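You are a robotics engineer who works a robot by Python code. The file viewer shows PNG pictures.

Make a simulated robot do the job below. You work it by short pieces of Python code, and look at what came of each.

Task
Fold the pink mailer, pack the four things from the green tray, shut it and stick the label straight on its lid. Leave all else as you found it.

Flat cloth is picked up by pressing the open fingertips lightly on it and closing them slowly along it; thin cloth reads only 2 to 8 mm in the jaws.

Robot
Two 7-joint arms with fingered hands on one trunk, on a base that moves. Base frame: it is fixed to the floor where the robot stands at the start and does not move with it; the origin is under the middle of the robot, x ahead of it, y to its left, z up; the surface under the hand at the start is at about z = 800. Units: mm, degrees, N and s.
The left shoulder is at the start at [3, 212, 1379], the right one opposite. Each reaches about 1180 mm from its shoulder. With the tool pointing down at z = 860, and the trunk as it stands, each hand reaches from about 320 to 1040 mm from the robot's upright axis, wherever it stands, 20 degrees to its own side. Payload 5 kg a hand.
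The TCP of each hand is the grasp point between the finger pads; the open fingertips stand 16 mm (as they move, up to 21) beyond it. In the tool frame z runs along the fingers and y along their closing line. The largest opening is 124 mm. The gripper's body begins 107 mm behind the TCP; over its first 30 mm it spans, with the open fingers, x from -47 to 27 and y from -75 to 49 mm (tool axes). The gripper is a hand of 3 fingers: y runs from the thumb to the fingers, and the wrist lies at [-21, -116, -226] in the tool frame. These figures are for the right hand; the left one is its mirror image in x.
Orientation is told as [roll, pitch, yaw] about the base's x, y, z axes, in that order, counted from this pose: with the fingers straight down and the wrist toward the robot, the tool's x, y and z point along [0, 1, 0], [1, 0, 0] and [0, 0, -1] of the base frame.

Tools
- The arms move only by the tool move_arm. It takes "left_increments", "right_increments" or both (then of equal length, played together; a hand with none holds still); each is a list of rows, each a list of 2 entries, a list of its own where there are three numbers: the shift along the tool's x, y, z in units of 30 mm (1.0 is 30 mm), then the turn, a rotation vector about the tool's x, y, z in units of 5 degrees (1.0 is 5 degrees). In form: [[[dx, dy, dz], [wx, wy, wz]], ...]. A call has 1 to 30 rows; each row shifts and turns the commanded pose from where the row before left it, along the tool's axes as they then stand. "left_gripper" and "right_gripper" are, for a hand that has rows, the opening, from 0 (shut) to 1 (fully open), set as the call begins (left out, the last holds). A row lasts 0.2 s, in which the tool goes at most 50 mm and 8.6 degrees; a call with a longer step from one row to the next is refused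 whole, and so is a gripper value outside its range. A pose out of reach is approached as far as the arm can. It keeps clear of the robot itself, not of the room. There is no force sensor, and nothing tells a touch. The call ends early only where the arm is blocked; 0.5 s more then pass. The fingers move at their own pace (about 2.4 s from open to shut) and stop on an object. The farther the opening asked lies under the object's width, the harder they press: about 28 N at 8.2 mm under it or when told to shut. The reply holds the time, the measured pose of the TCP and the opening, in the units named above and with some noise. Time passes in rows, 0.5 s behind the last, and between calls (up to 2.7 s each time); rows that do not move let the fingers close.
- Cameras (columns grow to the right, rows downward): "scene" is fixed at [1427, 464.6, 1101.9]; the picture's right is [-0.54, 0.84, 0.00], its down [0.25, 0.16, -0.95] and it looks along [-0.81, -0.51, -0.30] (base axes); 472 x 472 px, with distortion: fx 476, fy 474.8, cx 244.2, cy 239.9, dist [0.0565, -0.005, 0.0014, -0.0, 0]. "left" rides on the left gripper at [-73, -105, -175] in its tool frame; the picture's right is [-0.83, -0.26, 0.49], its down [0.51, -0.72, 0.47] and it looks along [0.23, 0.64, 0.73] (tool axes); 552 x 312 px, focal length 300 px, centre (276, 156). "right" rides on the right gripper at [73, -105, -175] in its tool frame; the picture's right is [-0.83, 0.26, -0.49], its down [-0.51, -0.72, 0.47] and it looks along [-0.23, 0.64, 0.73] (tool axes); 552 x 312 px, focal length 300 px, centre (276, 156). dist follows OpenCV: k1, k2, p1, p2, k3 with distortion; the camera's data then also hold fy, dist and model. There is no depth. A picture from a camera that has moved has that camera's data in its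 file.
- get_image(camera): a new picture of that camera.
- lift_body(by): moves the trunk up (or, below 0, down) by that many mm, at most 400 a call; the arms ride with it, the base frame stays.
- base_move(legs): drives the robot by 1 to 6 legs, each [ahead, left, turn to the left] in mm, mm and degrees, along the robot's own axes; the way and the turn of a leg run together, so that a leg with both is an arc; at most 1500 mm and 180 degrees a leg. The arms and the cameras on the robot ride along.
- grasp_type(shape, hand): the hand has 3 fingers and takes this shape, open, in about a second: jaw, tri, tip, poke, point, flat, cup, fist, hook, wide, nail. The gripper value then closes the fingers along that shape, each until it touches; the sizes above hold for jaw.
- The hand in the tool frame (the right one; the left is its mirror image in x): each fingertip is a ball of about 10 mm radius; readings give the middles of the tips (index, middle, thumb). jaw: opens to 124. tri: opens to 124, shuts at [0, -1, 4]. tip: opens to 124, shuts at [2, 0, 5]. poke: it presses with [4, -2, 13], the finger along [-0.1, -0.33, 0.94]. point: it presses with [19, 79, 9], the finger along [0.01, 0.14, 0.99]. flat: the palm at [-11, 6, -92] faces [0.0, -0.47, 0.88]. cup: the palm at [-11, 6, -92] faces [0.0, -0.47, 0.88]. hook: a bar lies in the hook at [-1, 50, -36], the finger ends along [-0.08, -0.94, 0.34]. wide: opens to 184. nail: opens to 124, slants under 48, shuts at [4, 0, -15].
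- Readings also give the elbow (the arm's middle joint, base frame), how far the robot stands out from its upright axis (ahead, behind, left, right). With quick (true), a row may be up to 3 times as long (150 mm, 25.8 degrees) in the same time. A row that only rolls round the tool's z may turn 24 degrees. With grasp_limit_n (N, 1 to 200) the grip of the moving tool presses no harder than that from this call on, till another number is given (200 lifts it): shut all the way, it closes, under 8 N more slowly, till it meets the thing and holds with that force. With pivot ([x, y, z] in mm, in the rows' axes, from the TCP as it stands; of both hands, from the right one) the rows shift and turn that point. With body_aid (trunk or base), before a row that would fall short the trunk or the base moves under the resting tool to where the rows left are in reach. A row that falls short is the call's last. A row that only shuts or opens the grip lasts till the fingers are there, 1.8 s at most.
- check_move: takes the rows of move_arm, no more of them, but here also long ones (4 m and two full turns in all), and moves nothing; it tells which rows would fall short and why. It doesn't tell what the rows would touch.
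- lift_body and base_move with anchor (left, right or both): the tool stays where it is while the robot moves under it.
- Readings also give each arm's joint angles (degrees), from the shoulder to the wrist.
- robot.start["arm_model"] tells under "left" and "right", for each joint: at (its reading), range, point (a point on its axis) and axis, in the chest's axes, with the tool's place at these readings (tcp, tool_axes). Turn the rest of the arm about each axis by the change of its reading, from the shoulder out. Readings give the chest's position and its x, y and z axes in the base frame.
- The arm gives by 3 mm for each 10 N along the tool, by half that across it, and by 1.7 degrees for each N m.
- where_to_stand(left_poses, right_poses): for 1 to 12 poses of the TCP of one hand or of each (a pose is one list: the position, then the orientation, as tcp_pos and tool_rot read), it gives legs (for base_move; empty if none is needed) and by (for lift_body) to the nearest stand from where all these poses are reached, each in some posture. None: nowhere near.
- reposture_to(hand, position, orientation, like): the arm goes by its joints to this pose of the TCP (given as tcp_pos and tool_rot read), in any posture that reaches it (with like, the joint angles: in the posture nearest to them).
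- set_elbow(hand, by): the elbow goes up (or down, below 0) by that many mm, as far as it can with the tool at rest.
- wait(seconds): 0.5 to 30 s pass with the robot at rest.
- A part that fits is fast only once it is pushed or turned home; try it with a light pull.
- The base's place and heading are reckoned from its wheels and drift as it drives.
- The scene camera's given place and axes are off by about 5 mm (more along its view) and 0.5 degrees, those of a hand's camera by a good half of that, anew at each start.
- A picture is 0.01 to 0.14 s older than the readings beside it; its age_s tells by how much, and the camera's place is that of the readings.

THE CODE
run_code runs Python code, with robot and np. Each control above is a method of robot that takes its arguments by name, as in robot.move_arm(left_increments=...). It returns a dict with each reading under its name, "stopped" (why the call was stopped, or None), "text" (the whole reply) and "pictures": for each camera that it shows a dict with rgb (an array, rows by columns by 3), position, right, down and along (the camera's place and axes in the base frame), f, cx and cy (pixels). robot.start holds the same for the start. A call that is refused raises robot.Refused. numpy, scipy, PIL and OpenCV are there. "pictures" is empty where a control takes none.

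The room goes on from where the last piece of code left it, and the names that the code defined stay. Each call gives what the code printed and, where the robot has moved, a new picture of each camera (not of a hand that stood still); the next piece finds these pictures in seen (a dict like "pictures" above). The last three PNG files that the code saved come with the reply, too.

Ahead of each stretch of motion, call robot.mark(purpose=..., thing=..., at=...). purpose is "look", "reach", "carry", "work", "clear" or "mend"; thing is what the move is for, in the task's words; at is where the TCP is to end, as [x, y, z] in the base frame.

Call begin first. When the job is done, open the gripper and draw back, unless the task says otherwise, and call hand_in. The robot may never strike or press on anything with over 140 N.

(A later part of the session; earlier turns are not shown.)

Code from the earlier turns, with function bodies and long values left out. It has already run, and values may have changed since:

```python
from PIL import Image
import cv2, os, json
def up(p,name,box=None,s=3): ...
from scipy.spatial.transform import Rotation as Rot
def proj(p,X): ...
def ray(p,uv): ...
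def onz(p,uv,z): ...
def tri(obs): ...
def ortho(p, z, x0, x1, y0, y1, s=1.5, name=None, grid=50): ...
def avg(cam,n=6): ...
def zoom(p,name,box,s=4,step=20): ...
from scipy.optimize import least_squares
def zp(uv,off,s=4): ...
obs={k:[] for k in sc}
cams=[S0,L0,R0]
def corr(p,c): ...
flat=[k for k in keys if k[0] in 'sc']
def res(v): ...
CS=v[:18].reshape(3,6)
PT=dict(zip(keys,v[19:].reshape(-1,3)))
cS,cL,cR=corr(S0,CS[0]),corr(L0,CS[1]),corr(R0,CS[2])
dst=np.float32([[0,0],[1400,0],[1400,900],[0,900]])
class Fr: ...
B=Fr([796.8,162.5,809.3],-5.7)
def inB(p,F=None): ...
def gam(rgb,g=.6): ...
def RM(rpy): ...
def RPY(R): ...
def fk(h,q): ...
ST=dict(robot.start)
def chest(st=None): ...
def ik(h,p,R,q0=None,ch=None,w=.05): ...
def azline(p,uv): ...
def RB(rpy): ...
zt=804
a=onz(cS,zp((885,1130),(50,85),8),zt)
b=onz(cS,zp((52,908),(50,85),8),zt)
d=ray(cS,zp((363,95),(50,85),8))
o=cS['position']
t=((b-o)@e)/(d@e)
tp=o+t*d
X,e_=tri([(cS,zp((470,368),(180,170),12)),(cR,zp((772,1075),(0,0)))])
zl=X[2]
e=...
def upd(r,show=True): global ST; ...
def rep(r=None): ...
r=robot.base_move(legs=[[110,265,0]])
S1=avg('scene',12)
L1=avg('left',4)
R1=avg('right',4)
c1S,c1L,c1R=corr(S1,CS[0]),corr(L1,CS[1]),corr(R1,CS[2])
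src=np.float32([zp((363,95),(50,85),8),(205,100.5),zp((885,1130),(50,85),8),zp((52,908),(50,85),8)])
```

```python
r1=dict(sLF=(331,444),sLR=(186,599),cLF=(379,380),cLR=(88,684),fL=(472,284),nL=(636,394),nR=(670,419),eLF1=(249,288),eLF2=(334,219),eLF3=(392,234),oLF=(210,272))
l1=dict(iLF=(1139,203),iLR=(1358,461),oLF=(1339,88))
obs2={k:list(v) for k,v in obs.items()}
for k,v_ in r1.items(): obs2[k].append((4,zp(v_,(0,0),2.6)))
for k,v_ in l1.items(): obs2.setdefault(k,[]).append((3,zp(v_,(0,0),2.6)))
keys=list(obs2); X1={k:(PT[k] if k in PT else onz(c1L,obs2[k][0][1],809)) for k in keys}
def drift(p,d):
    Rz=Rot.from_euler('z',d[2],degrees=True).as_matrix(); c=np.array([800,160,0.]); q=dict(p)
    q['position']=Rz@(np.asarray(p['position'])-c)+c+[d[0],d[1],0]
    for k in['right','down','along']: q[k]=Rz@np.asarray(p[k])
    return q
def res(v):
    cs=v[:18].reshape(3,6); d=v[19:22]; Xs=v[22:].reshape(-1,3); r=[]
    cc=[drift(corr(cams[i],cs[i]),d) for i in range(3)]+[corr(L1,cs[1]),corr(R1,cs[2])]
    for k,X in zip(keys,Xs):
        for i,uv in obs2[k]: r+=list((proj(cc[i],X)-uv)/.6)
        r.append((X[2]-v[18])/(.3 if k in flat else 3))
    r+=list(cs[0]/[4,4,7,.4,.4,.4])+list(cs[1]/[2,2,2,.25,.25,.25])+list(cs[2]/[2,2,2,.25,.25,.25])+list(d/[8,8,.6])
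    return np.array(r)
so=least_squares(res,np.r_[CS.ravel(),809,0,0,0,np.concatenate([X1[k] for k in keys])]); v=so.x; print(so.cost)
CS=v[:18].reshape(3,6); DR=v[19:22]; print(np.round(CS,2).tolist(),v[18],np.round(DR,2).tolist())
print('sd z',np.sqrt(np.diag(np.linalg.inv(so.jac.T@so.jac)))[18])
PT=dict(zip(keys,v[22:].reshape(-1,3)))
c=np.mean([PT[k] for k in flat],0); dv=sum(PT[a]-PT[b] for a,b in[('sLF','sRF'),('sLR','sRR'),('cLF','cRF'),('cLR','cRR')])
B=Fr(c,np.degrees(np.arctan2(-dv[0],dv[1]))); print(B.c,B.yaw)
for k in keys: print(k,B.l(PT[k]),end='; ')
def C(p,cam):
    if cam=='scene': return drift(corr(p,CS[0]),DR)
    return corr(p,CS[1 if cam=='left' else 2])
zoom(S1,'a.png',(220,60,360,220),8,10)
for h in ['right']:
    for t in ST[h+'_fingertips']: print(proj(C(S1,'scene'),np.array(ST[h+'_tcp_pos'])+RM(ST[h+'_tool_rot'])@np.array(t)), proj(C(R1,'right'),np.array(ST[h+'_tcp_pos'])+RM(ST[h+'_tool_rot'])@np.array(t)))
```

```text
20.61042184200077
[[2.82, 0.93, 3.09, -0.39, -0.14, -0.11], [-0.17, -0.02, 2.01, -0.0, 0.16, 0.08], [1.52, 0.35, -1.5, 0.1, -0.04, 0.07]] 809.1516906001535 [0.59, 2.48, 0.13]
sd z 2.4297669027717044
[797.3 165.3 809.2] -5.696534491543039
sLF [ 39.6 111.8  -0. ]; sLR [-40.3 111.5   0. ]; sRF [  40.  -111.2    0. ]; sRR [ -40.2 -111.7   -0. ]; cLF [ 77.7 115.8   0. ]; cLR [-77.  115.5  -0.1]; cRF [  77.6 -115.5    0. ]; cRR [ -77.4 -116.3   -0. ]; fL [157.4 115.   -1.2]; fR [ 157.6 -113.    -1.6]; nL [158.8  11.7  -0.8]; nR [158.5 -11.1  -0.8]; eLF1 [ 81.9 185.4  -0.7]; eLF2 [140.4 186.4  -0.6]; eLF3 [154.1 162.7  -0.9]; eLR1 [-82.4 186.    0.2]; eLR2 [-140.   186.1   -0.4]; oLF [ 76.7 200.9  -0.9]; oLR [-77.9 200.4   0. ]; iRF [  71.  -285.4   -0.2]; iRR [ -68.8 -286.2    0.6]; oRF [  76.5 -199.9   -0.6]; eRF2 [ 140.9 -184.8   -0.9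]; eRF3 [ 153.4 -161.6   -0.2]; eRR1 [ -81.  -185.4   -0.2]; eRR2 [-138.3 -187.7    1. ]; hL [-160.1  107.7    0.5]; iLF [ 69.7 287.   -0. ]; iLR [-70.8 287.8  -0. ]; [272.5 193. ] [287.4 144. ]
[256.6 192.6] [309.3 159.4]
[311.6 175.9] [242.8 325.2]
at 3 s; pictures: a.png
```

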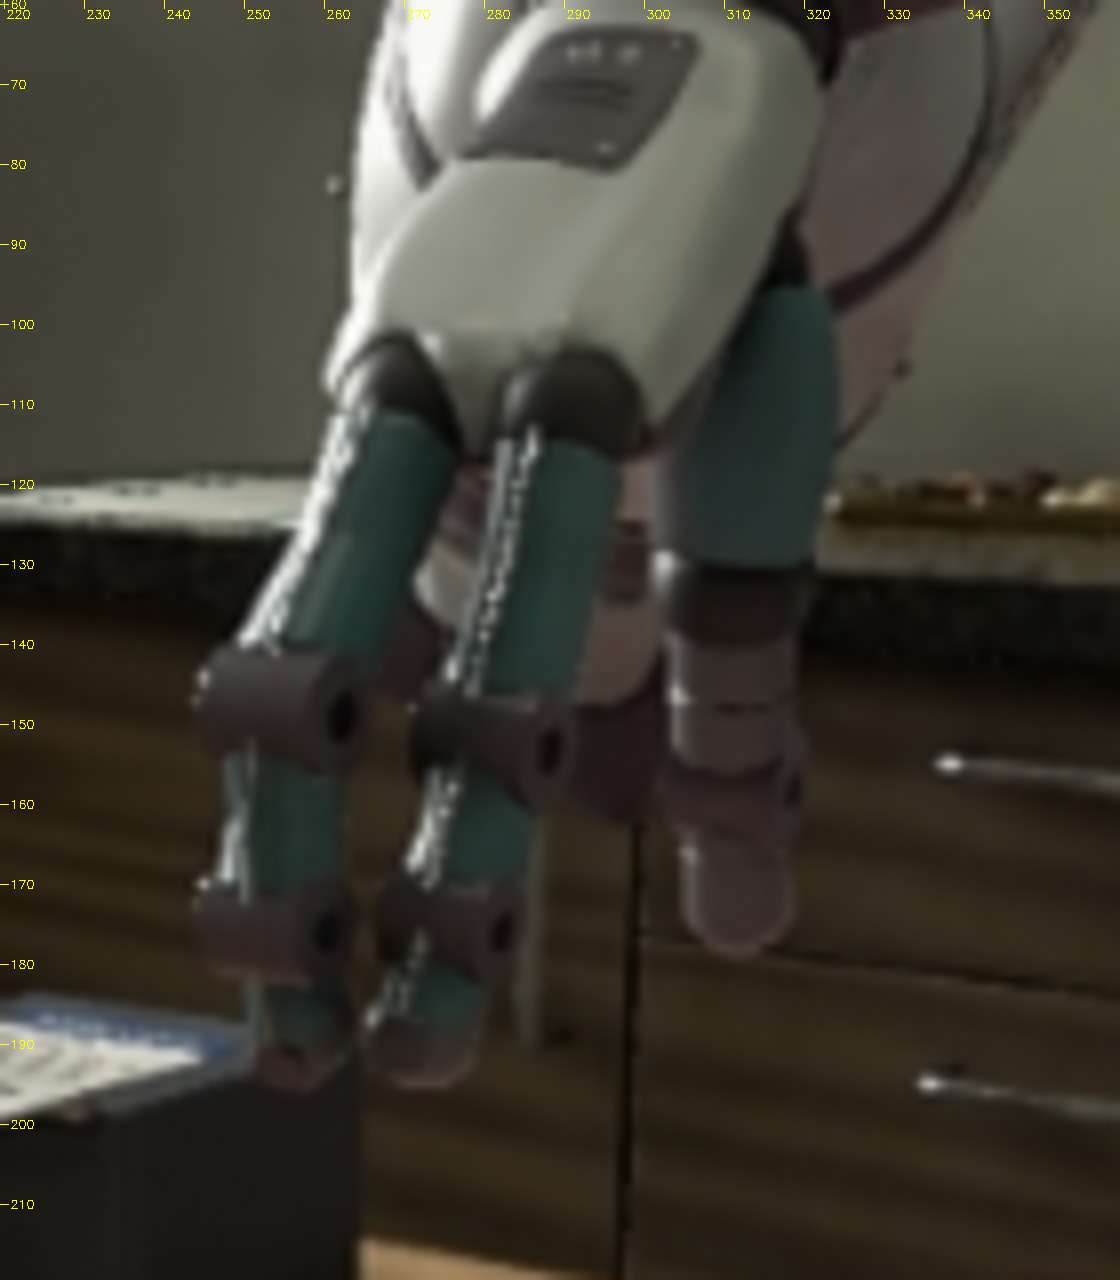

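```python
from scipy.interpolate import PchipInterpolator
from scipy.spatial.transform import Slerp
def pose(h,st=None):
    st=st or ST; return np.array(st[h+'_tcp_pos'],float),RM(st[h+'_tool_rot'])
def ontool(p,uv,h,x):
    P,R=pose(h); o=R.T@(p['position']-P); d=R.T@ray(p,uv); return o+d*(x-o[0])/d[0]
cs_=C(S1,'scene')
for nm,uv,x in [('iMCP',(291,110),13),('iPIP',(281,152),11),('iDIP',(275,176),10),('itip',(272,189),9),('mMCP',(269,107),-22),('mPIP',(254,148),-19),('mDIP',(253,175),-17),('mtip',(257,189),-16),('tCMC',(313,92),5),('tMCP',(311,134),2),('tIP',(311,158),1),('ttip',(311.6,172),0)]:
    print(nm,ontool(cs_,(uv[0],uv[1]+4),'right',x))
CMD={h:pose(h) for h in('left','right')}
def sync(h=None):
    for k in([h] if h else('left','right')): CMD[k]=pose(k)
def RB(rpy): return B.R@RM(rpy)
def W(p,rpy,v=None): return (B.w(p),RB(rpy) if np.ndim(rpy)==1 else B.R@rpy,v)
def traj(start,wps,vmax=38,wmax=7,n=None,ease=True,lin=False):
    ps=[start[0]]+[w[0] for w in wps]; Rs=Rot.from_matrix([start[1]]+[w[1] for w in wps]); s=[0]
    for i,w in enumerate(wps):
        vv=(w[2] if len(w)>2 and w[2] else vmax)
        s.append(s[-1]+max(np.linalg.norm(ps[i+1]-ps[i])/vv,np.degrees((Rs[i+1]*Rs[i].inv()).magnitude())/wmax,1e-3))
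    s=np.array(s); ps=np.array(ps)
    f=(lambda t:np.array([np.interp(t,s,ps[:,k]) for k in range(3)])) if lin or len(s)==2 else PchipInterpolator(s,ps)
    sl=Slerp(s,Rs); n=n or int(np.ceil(s[-1]+(1 if ease and s[-1]>2 else 0)))
    while True:
        wts=np.ones(n)
        if ease and n>3: wts[0]=wts[-1]=.5
        ts=np.minimum(np.cumsum(wts)/wts.sum()*s[-1],s[-1])
        out=[(np.array(f(t)),sl(t).as_matrix()) for t in ts]
        a=[start]+out
        if all(np.linalg.norm(a[i+1][0]-a[i][0])<49 and np.degrees(Rot.from_matrix(a[i][1].T@a[i+1][1]).magnitude())<8.5 for i in range(n)): return out
        n+=1
def rows(start,poses):
    out=[]; p,R=start[0],start[1]
    for w in poses:
        q,Q=w[0],w[1]
        out.append([(R.T@(q-p)/30).tolist(),(np.degrees(Rot.from_matrix(R.T@Q).as_rotvec())/5).tolist()]); p,R=q,Q
    return out
def pad(a,n): return a+[a[-1]]*(n-len(a))
PICS=[]
def go(left=None,right=None,lg=None,rg=None,show=True,**kw):
    n=max(len(left or[]),len(right or[])); T={}
    if left: T['left']=pad(list(left),n)
    if right: T['right']=pad(list(right),n)
    for i in range(0,n,30):
        a=dict(kw)
        for h,g in(('left',lg),('right',rg)):
            if h in T:
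                a[h+'_increments']=rows(CMD[h],T[h][i:i+30])
                if g is not None and i==0: a[h+'_gripper']=g
        r=robot.move_arm(**a)
        for h in T: CMD[h]=tuple(T[h][i:i+30][-1][:2])
        upd(r,False); PICS.append(r.get('pictures'))
        if r.get('stopped'):
            print(r['text']); rep(r)
            for h in T: sync(h)
            raise RuntimeError('stopped')
    if show: rep(r)
    return r
def chk(left=None,right=None):
    n=max(len(left or[]),len(right or[])); a={}
    for h,t in(('left',left),('right',right)):
        if t:
            t=pad(list(t),n)
            if n>30: t=[t[int(i)] for i in np.linspace(0,n-1,30)]
            a[h+'_increments']=rows(CMD[h],t)
    print(robot.check_move(**a)['text'])
def T(h,*wps,**kw): return traj(CMD[h],list(wps),**kw)
tl=T('left',W([-30,200,110],[0,-20,-60]),W([5,70,35],[0,-25,-90]))
tr=T('right',W([143,-50,30],[0,5,0]))
print(len(tl),len(tr)); chk(tl,tr)
```

```text
iMCP [ 13.   31.7 -99.3]
iPIP [ 11.  53. -45.]
iDIP [ 10.   66.4 -14. ]
itip [ 9.  72.1  3.2]
mMCP [ -22.    31.  -102.4]
mPIP [-19.   74.4 -50.6]
mDIP [-17.   79.7 -14.7]
mtip [-16.   70.5   6.4]
tCMC [   5.   -51.6 -121.3]
tMCP [  2.  -57.8 -59.3]
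tIP [  1.  -64.  -21.4]
ttip [  0.  -70.7   2. ]
16 7
every row is in reach
left fingertips at the last pose, as now bent (base frame): [[793.0, 170.0, 871.0], [818.0, 167.0, 870.0], [815.0, 299.0, 812.0]]
right fingertips at the last pose, as now bent (base frame): [[1006.0, 104.0, 829.0], [1004.0, 79.0, 828.0], [863.0, 109.0, 844.0]]
at 3 s; pictures: scene
```

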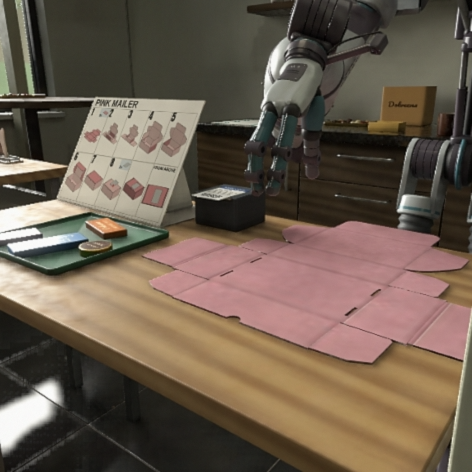

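```python
robot.mark(purpose='reach',thing='pink mailer (base and front wall)',at=B.w([140,-50,20]).tolist())
r=robot.grasp_type(shape='nail',hand='right'); upd(r,False)
tl=T('left',W([-30,200,110],[0,-20,-60]),W([5,70,26],[0,-25,-90]))
tr=T('right',W([142,-50,20],[0,4,0]),n=14)
r=go(tl,tr,lg=0.02,rg=0.34); print(r['text'])
```

```text
t 8.1 stopped None
left B [ 5.1 69.7 25.4] rpy [ -0.1 -25.2 -90. ] w 26.2 elb [-408.1  331.6  201. ] err [ 0.1 -0.3 -0.6]
right B [140.8 -48.2  20.4] rpy [-0.2  3.8  0.1] w 41.9 elb [-362.9 -242.6  205.6] err [-1.2  1.8  0.4]
time: 8.1
left_tcp_pos: [809.3, 234.1, 834.6]
left_tool_rot: [-0.1, -25.2, -95.7]
left_grip_width: 26.2
left_shape: jaw
left_fingertips: [[-8.4, 20.1, 4.7], [14.5, 19.8, 4.6], [-0.2, -26.8, 3.6]]
left_joint angles: [42.6, 8.7, -23.1, 59.5, 81.7, -82.1, -84.5]
left_elbow: [424.1, 535.8, 1010.2]
right_tcp_pos: [932.6, 103.4, 829.6]
right_tool_rot: [-0.2, 3.8, -5.6]
right_grip_width: 41.9
right_shape: nail
right_fingertips: [[3.2, 30.5, -14.9], [-13.1, -4.9, -56.8], [3.5, -32.3, -15.8]]
right_joint angles: [42.2, 13.2, -25.8, 72.1, 10.9, -70.2, 26.2]
right_elbow: [412.1, -40.1, 1014.8]
left joints allow a turn about the tool's z of: [100.0, -190.0]
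right joints allow a turn about the tool's z of: [100.0, -90.0]
trunk travel left (down, up): [-563.0, 0.0]
robot x, y, heading: [112.1, 268.6, -0.4]
stands out: [909.0, 260.0, 353.0, 392.0]
chest position: [94.4, 270.6, 1381.4]
chest axes: [[0.9933, -0.0074, -0.1157], [0.0074, 1.0, -0.0001], [0.1157, -0.0007, 0.9933]]
at 8 s; pictures: scene, right, left
```

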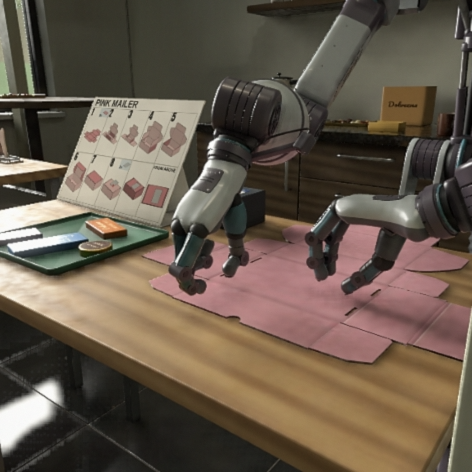

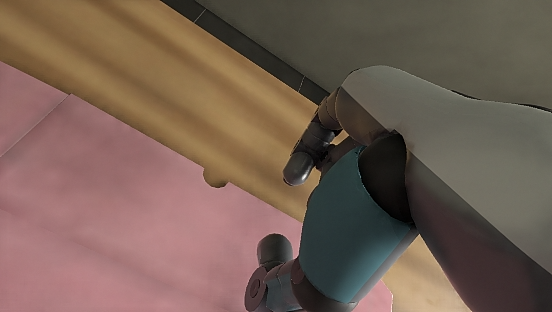

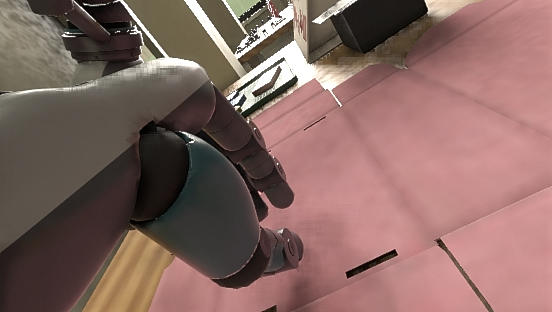

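```python
def look(n=3,cams=('scene','left','right')):
    global V
    V={c:C(avg(c,n),c) for c in cams}; return V
look()
zoom(gam(V['right']['rgb'],.8),'a.png',(180,90,380,312),6,10)
zoom(gam(V['scene']['rgb'],.8),'b.png',(150,190,410,330),5.4,10)
zoom(gam(V['left']['rgb'],.9),'c.png',(200,0,552,312),4)
print(V['right']['position'],V['left']['position'])
```

```text
[ 846.   185.  1012.5] [752.9 409.2 948.7]
at 9 s; pictures: a.png, b.png, c.png
```

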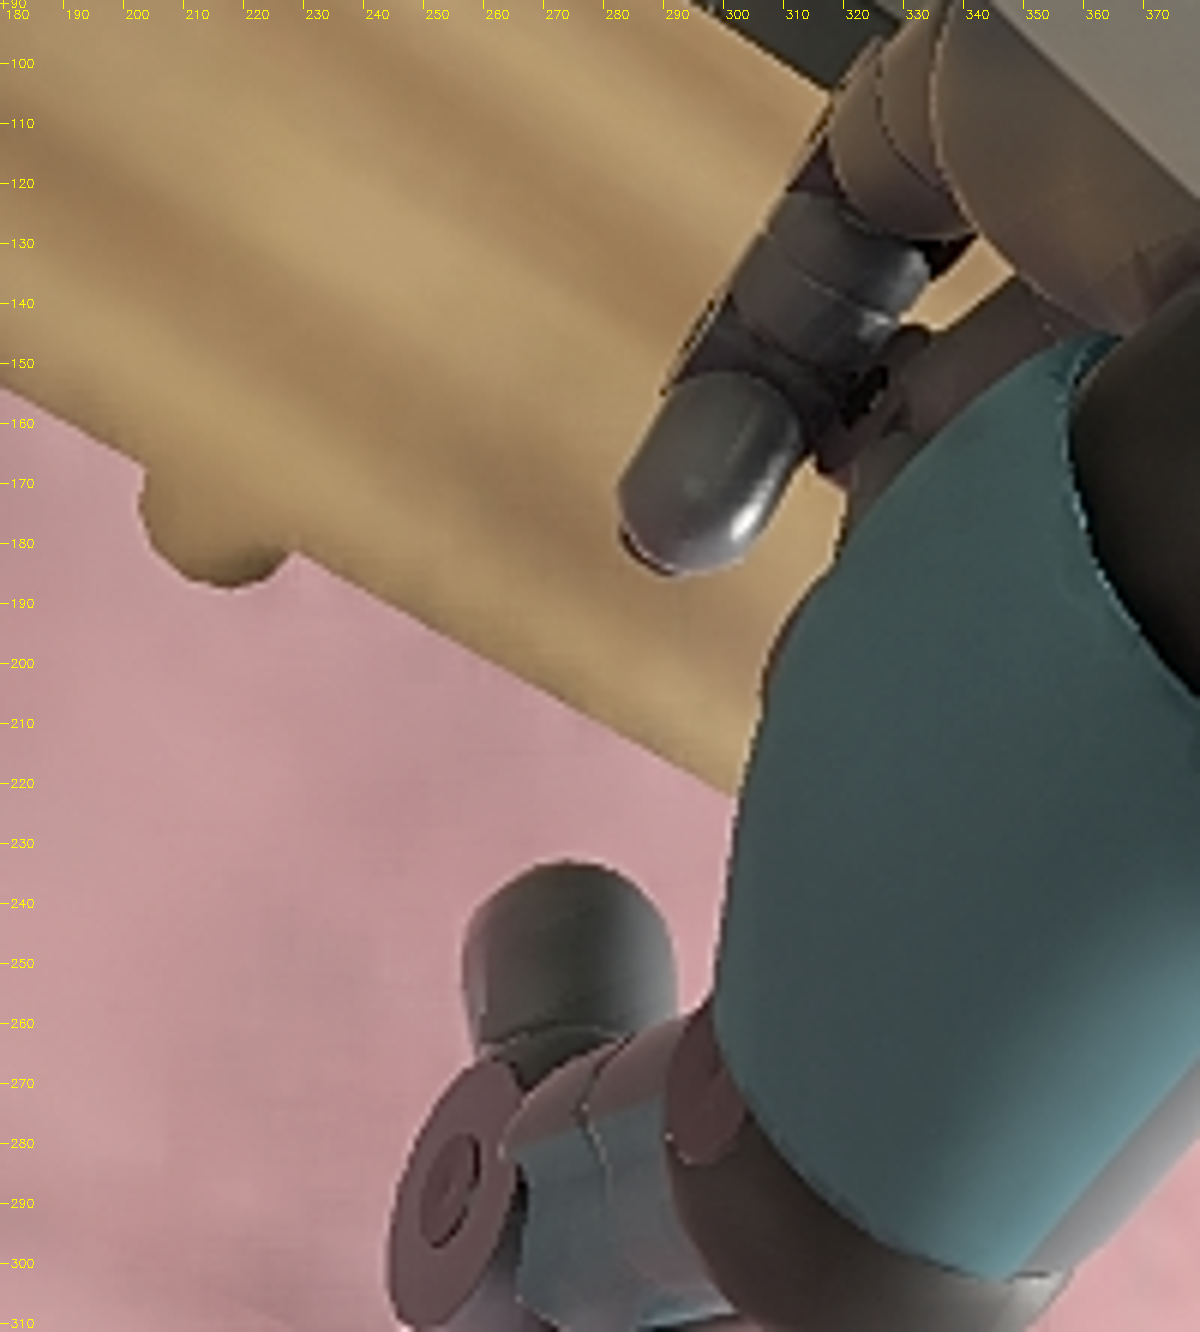

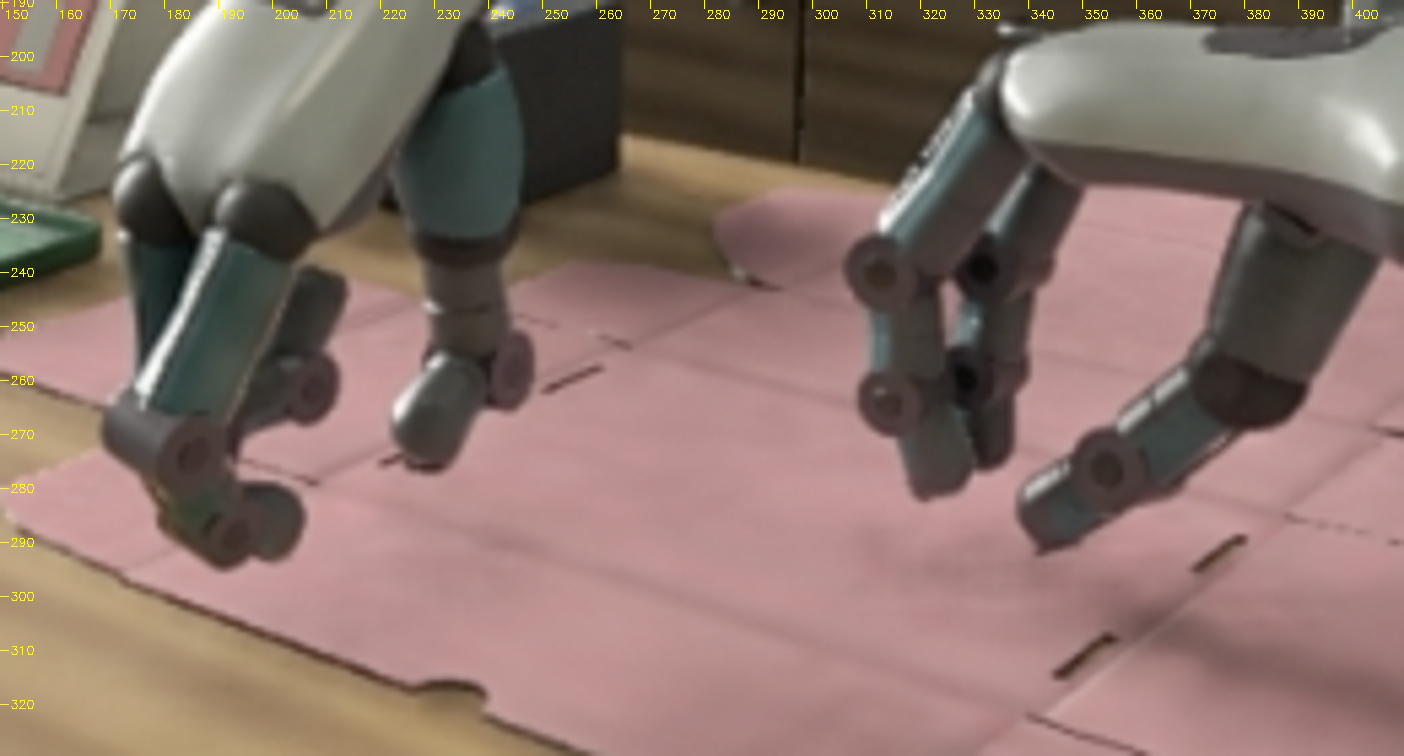

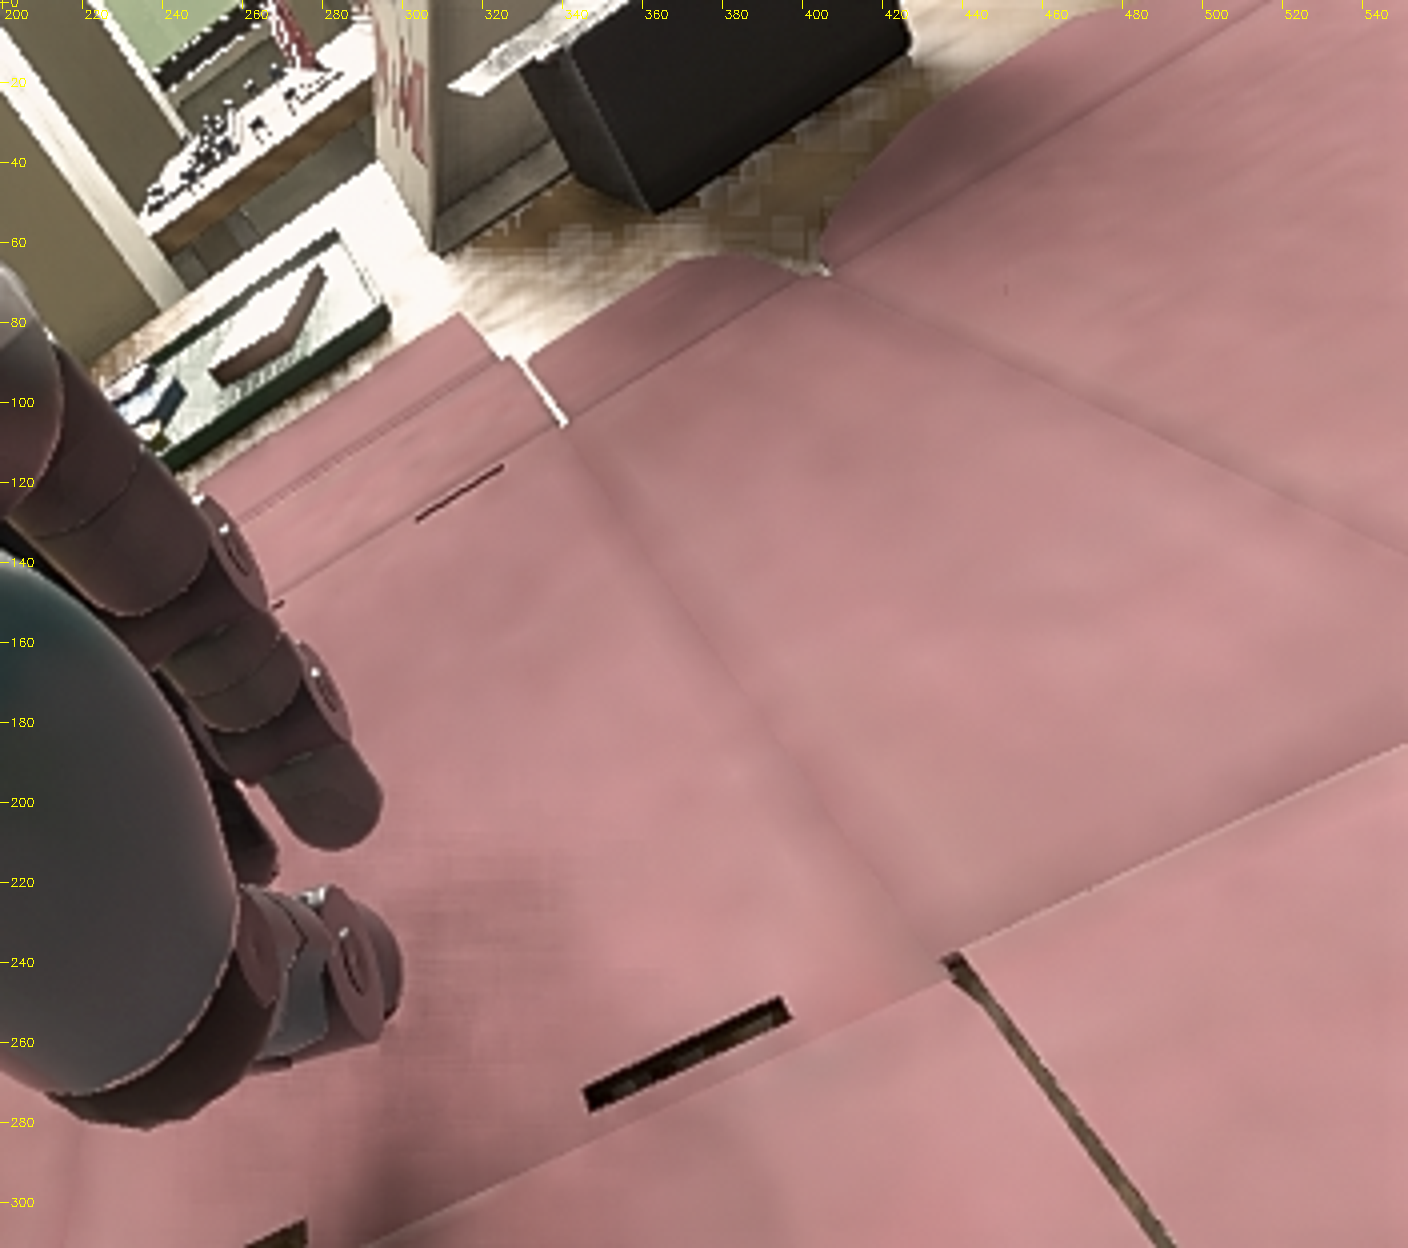

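```python
L2=avg('left',3);R2=avg('right',3)
for k,v_ in dict(sLR=(687,1053),sRR=(459,493),cRR=(565,425),cLR=(950,958),iRR=(459,314)).items(): obs2[k].append((5,zp(v_,(200,0),4)))
for k,v_ in dict(nL=(145,466),nR=(295,551)).items(): obs2[k].append((6,zp(v_,(180,90),6)))
obs2['fL'].append((6,np.array([69,94.])))
def res(v):
    cs=v[:18].reshape(3,6); d=v[19:22]; Xs=v[22:].reshape(-1,3); r=[]
    cc=[drift(corr(cams[i],cs[i]),d) for i in range(3)]+[corr(L1,cs[1]),corr(R1,cs[2]),corr(L2,cs[1]),corr(R2,cs[2])]
    for k,X in zip(keys,Xs):
        for i,uv in obs2[k]: r+=list((proj(cc[i],X)-uv)/(.6 if i<5 else 1))
        r.append((X[2]-v[18])/(.3 if k in flat else 3))
    r+=list(cs[0]/[4,4,7,.4,.4,.4])+list(cs[1]/[2,2,2,.25,.25,.25])+list(cs[2]/[2,2,2,.25,.25,.25])+list(d/[8,8,.6])
    return np.array(r)
so=least_squares(res,np.r_[CS.ravel(),809,DR,np.concatenate([PT[k] for k in keys])]); v=so.x; print(so.cost)
CS=v[:18].reshape(3,6); DR=v[19:22]; print(np.round(CS,2).tolist(),v[18],np.round(DR,2).tolist())
print('sd z',np.sqrt(np.diag(np.linalg.inv(so.jac.T@so.jac)))[18])
PT=dict(zip(keys,v[22:].reshape(-1,3)))
c=np.mean([PT[k] for k in flat],0); dv=sum(PT[a]-PT[b] for a,b in[('sLF','sRF'),('sLR','sRR'),('cLF','cRF'),('cLR','cRR')])
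print(c,np.degrees(np.arctan2(-dv[0],dv[1])))
for k in keys: print(k,B.l(PT[k]),end='; ')
P_,R_=pose('right'); cr=C(R2,'right')
print('\nindex ball',B.l(P_+R_@np.array(ST['right_fingertips'][0])),proj(cr,P_+R_@np.array(ST['right_fingertips'][0])))
print('nail tip in tool',ontool(cr,zp((643,557),(180,90),6),'right',3.2))
```

```text
26.226348226990886
[[3.13, 3.52, -2.93, -0.48, -0.08, -0.06], [-2.71, 1.13, 3.96, -0.03, 0.05, 0.21], [0.87, -0.74, -0.92, 0.06, -0.23, 0.2]] 805.997795638078 [-0.89, 1.33, 0.13]
sd z 1.8734143508082204
[798.4 167.5 806. ] -5.824008694148516
sLF [ 41.1 114.5  -3.1]; sLR [-39.4 114.3  -3.1]; sRF [  40.9 -109.4   -3.1]; sRR [ -39.7 -109.9   -3.2]; cLF [ 79.4 118.5  -3.1]; cLR [-76.5 118.4  -3.2]; cRF [  78.6 -113.8   -3.1]; cRR [ -77.3 -114.3   -3.3]; fL [159.2 117.4  -4.1]; fR [ 159.1 -111.4   -4.6]; nL [160.3  14.   -3.5]; nR [160.3  -8.7  -3.6]; eLF1 [ 83.6 188.6  -3.5]; eLF2 [142.5 189.4  -3.2]; eLF3 [156.2 165.6  -3.6]; eLR1 [-81.5 189.4  -3. ]; eLR2 [-139.6  189.5   -3.7]; oLF [ 78.5 204.1  -3.6]; oLR [-77.  203.8  -3. ]; iRF [  71.5 -285.    -3.5]; iRR [ -68.9 -285.9   -3.2]; oRF [  77.3 -198.9   -3.8]; eRF2 [ 142.1 -183.7   -4.1]; eRF3 [ 154.7 -160.4   -3.2]; eRR1 [ -81.1 -184.2   -3.7]; eRR2 [-138.9 -186.4   -2.6]; hL [-160.   110.5   -2.9]; iLF [ 72.  290.4  -3.2]; iLR [-69.4 291.2  -3.2]; 
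index ball [172.2 -44.8  33.3] [295.8 174.8]
nail tip in tool [ 3.2 30.2 -2. ]
at 9 s; pictures: none, as the robot has not moved
```

```python
B=Fr([798.4,167.5,806.0],-5.8); sync()
robot.mark(purpose='reach',thing='pink mailer (base and front wall)',at=B.w([141,-50,-5]).tolist())
tl=T('left',W([5,68,16],[0,-25,-90],5))
tr=T('right',W([141,-50,-5],[0,4,0],6))
r=go(tl,tr); print(r['left_fingertips'],r['right_fingertips'])
look(2)
zoom(gam(V['right']['rgb'],.8),'a.png',(180,90,380,312),6,10)
zoom(gam(V['scene']['rgb'],.8),'b.png',(150,190,410,330),5.4,10)
```

```text
t 10.4 stopped None
left B [ 4.7 69.  18.6] rpy [  0.  -25.  -89.8] w 3.2 elb [-412.9  329.7  205.2] err [-0.3  1.   2.6]
right B [141.3 -50.9  -4.5] rpy [ 0.4  4.2 -0.2] w 41.9 elb [-365.6 -236.   208.1] err [ 0.3 -0.9  0.5]
[[-8.0, 10.9, 5.1], [14.7, 10.5, 5.2], [0.1, -12.0, 3.2]] [[3.2, 30.5, -14.9], [-13.1, -4.9, -56.8], [3.5, -32.3, -15.8]]
at 10 s; pictures: scene, right, left, a.png, b.png
```

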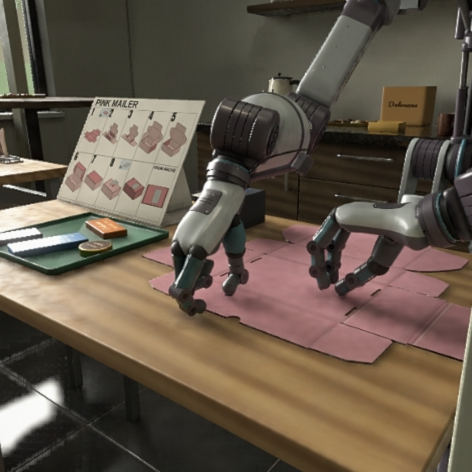

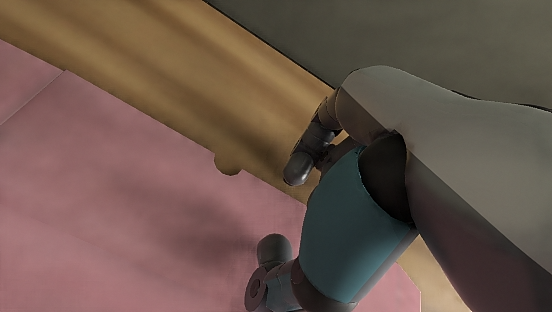

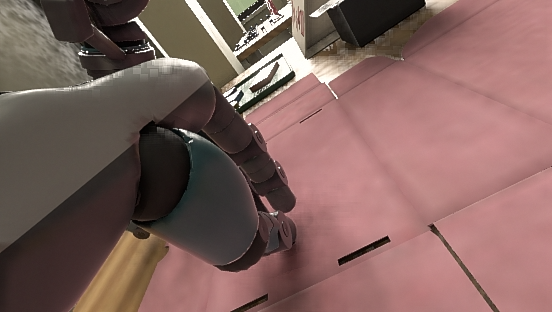

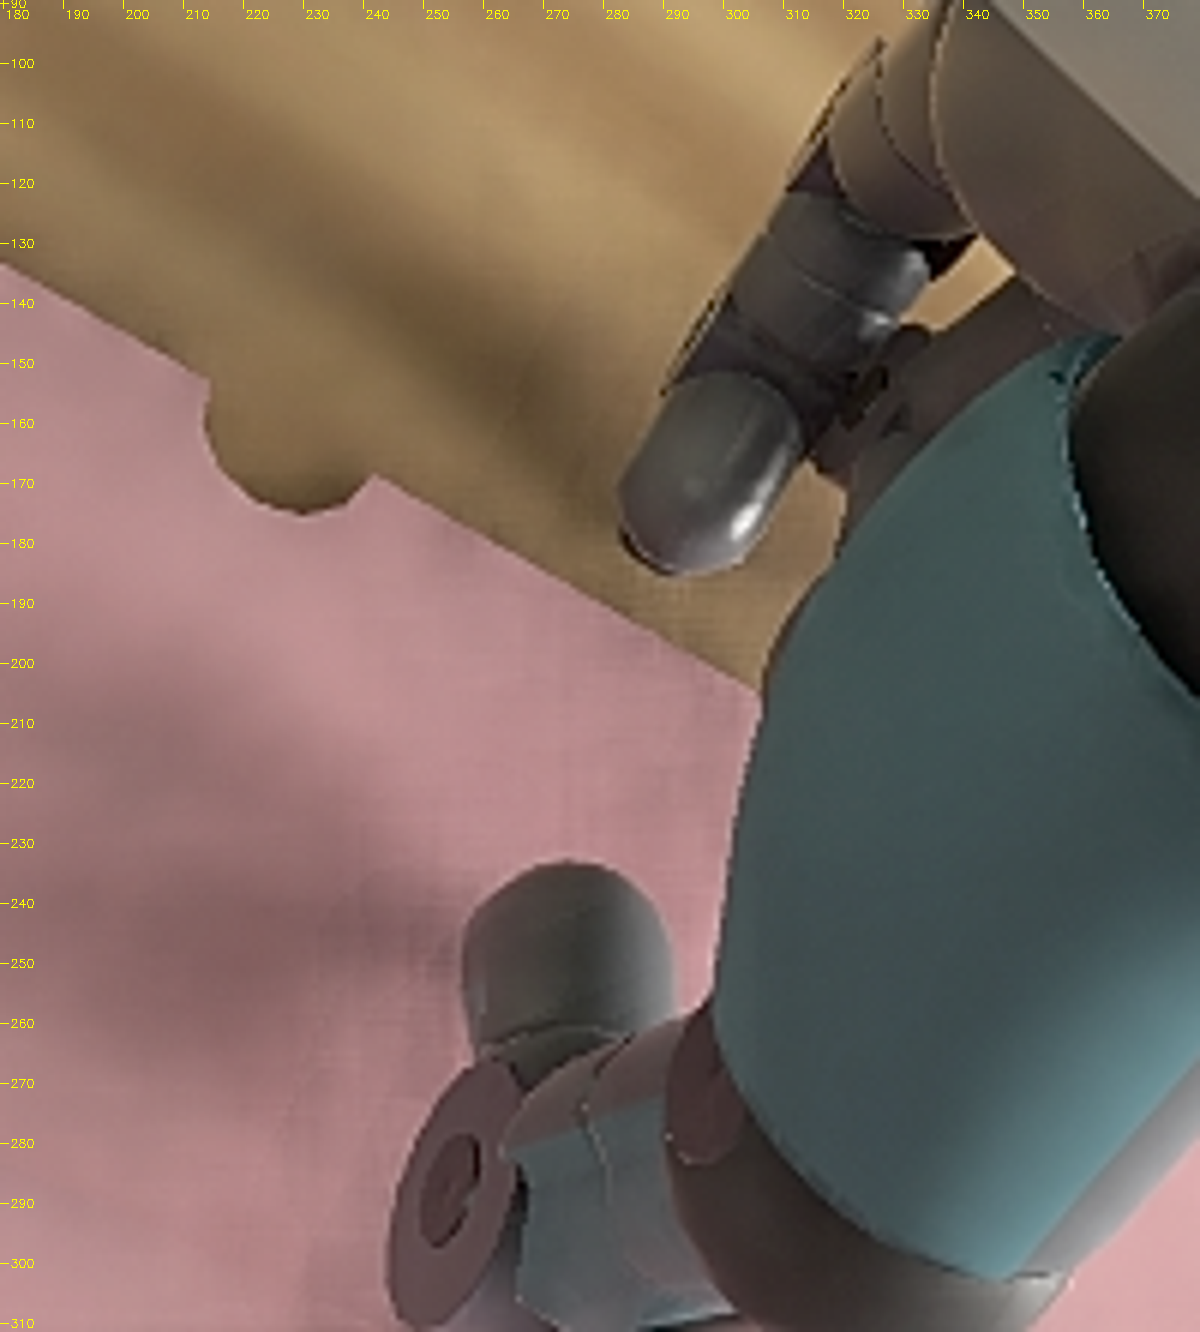

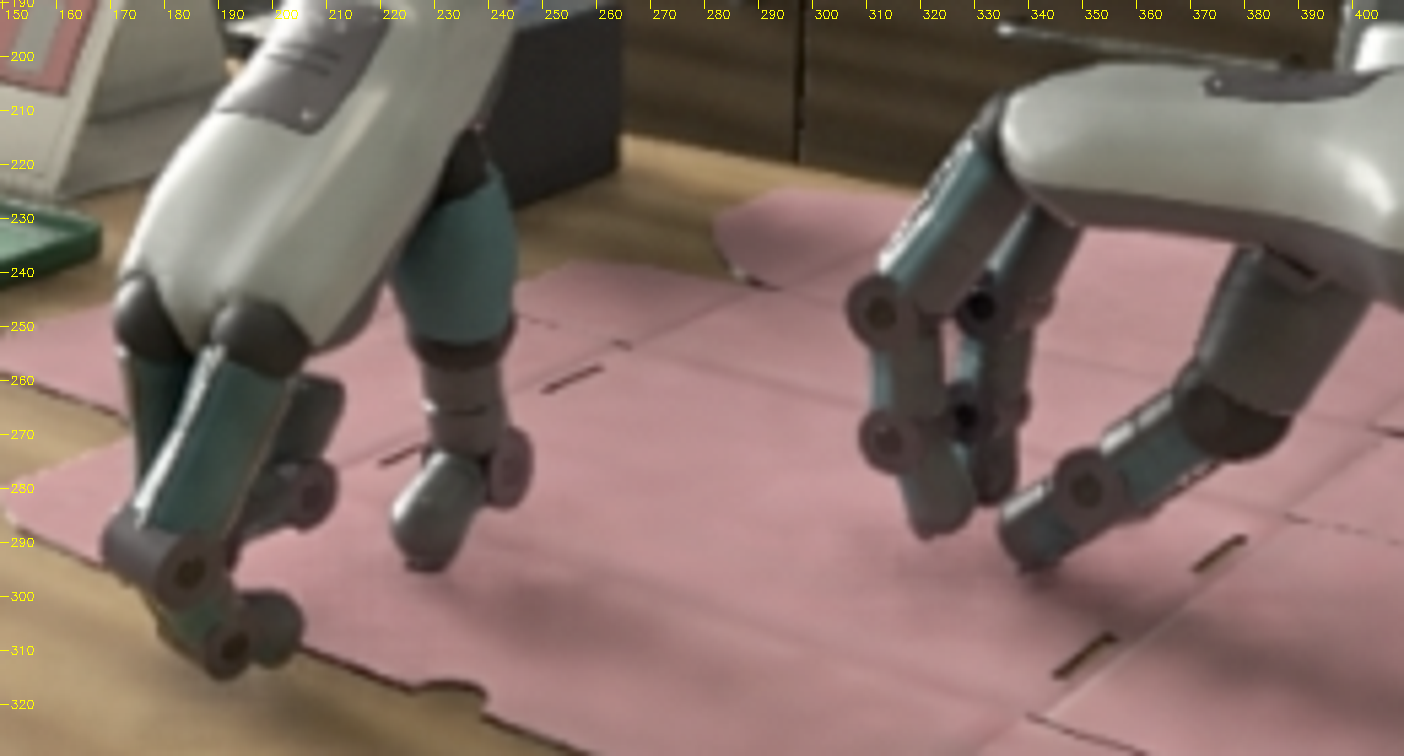

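```python
tr=T('right',W([141,-50,-8.5],[0,4,0],2))
r=go(None,tr); print(r['right_fingertips'])
look(2,('scene','right'))
zoom(gam(V['right']['rgb'],.8),'a.png',(180,90,380,312),6,10)
zoom(gam(V['scene']['rgb'],.8),'b.png',(150,250,270,330),10,10)
```

```text
t 11.0 stopped None
left B [ 4.7 68.9 18.9] rpy [  0.  -25.  -89.8] w 2.7 elb [-412.9  329.7  205.2] err [-0.3  0.9  2.9]
right B [140.9 -51.9  -8.7] rpy [ 0.4  4.2 -0.1] w 41.9 elb [-368.1 -236.6  207.1] err [-0.1 -1.9 -0.2]
[[3.2, 30.5, -14.9], [-13.1, -4.9, -56.8], [3.5, -32.3, -15.8]]
at 11 s; pictures: scene, right, a.png, b.png
```

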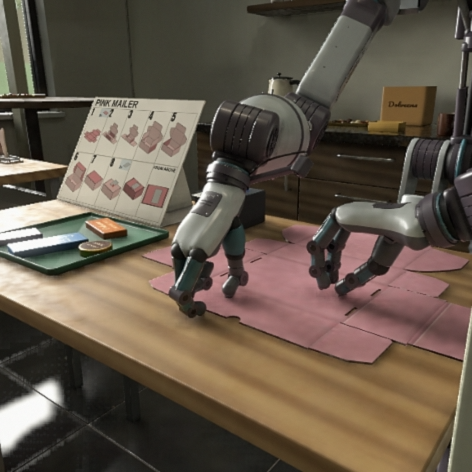

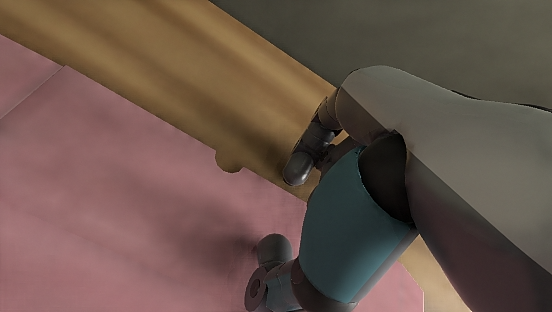

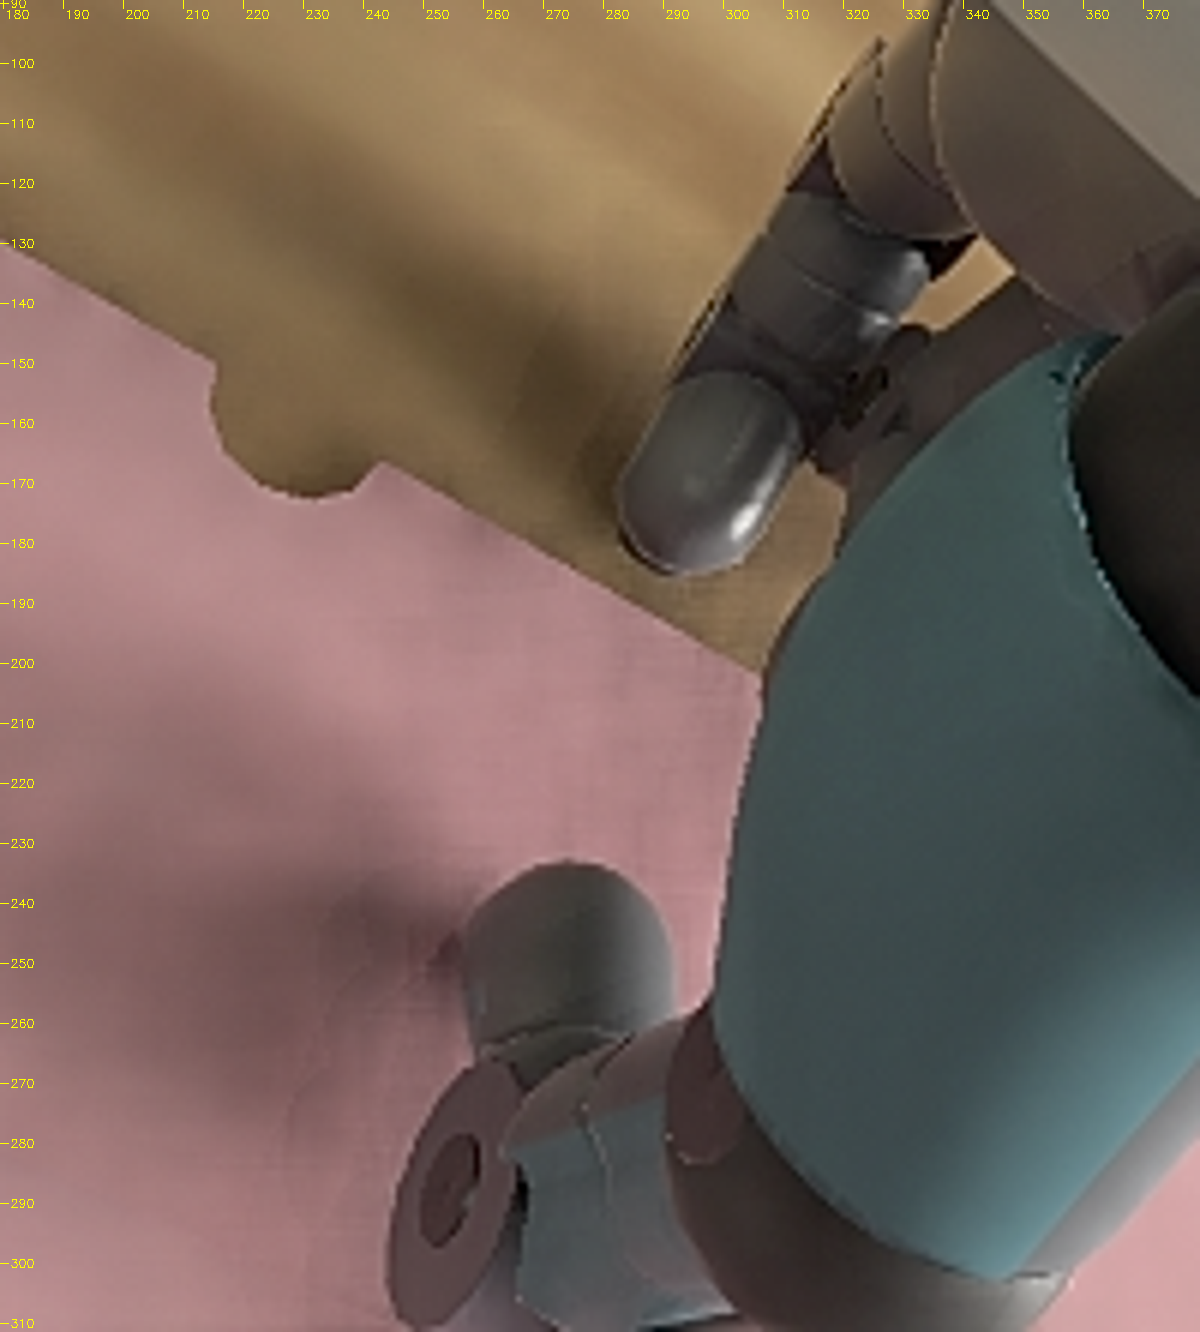

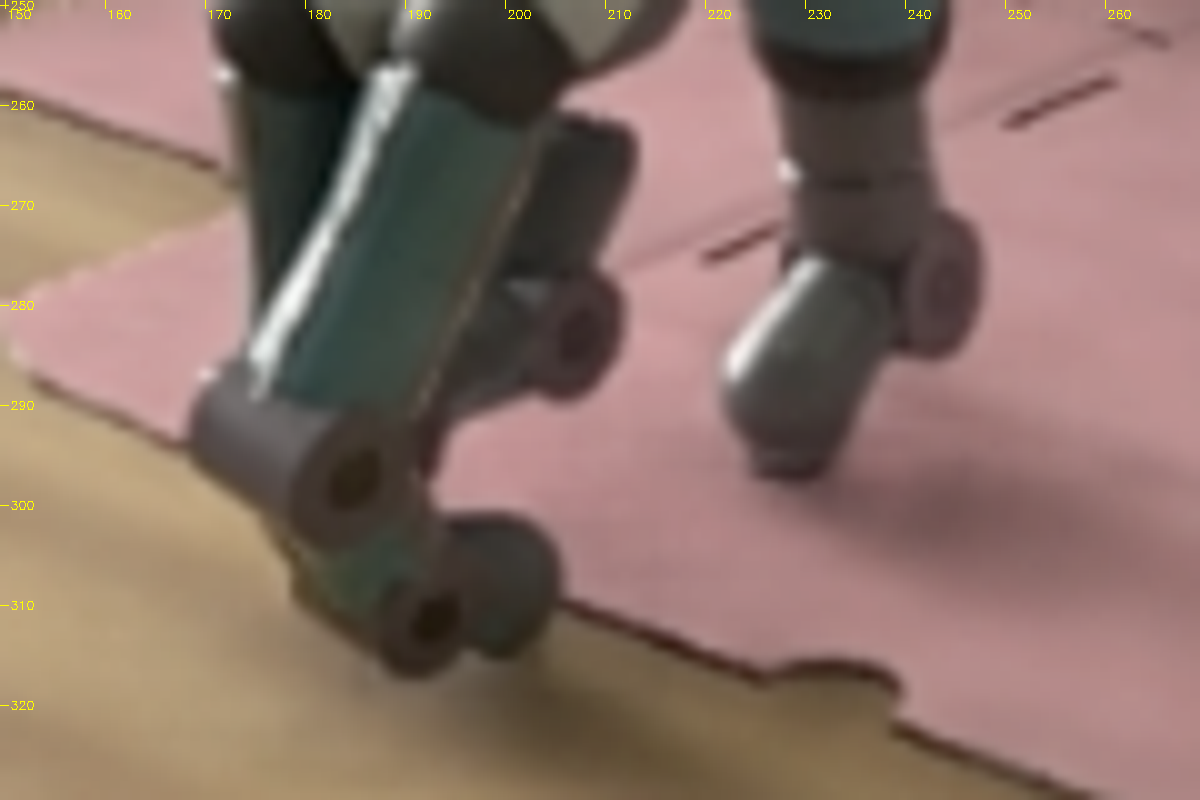

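```python
def tips(h,st=None):
    st=st or ST; P,R=pose(h,st); return np.array(st[h+'_fingertips'])@R.T+P
print(B.l(tips('right')),proj(V['scene'],tips('right')))
print(B.l(tips('left')),proj(V['scene'],tips('left')))
im=np.array(Image.fromarray(gam(V['scene']['rgb'],.8)).crop((170,255,370,325)).resize((1400,490),Image.BICUBIC))
for h in('left','right'):
    for t in tips(h):
        uv=proj(V['scene'],t); d=(t-V['scene']['position'])@V['scene']['along']
        cv2.circle(im,tuple(((uv-[170,255]+.5)*7).astype(int).tolist()),int(7*476*10/d),(0,255,0),1)
Image.fromarray(im).save('a.png')
X,e=tri([(V['scene'],zp((893,720),(150,250),10)),(V['right'],zp((214,360),(180,90),6))]); print(B.l(X),e)
X,e=tri([(V['scene'],zp((770,680),(150,250),10)),(V['right'],zp((384,461),(180,90),6))]); print(B.l(X),e)
```

```text
[[172.4 -48.9   3.9]
 [140.1 -65.4  48.2]
 [109.8 -48.5   9.4]] [[198.2 309.3]
 [204.8 269.5]
 [228.2 290.9]]
[[-3.3 56.9 18.9]
 [19.4 57.3 18.6]
 [ 4.7 78.4 10.9]] [[330.9 279. ]
 [323.5 283.9]
 [341.1 289.3]]
[159.7  11.6   0.2] [0.28582581621904335, 0.5535798513661929]
[159.5 -10.5  -0.8] [0.7800727689222104, 1.496472681979814]
at 11 s; pictures: a.png
```

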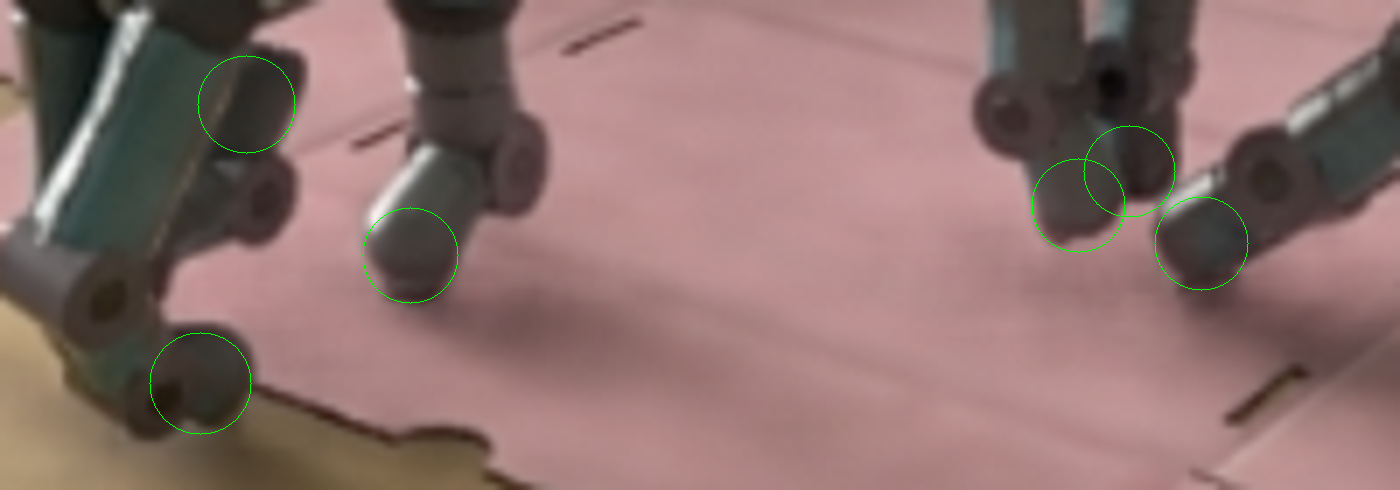

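```python
tr=T('right',W([141,-50,-12],[0,4,0],2))
r=go(None,tr); print(r['right_fingertips'],r['left_fingertips'])
look(2,('scene','right'))
zoom(gam(V['scene']['rgb'],.8),'b.png',(150,250,270,330),10,10)
```

```text
t 11.6 stopped None
left B [ 4.5 68.7 19.1] rpy [  0.  -25.  -89.9] w 2.6 elb [-412.   330.1  207.2] err [-0.5  0.7  3.1]
right B [142.4 -50.1  -8.4] rpy [ 0.2  4.  -0.2] w 42.0 elb [-368.2 -237.   209. ] err [ 1.4 -0.1  3.6]
[[4.2, 30.8, -14.9], [-13.1, -4.9, -56.8], [3.5, -32.3, -15.8]] [[-8.0, 10.9, 5.1], [14.7, 10.5, 5.2], [0.8, -12.3, 2.7]]
at 12 s; pictures: scene, b.png
```

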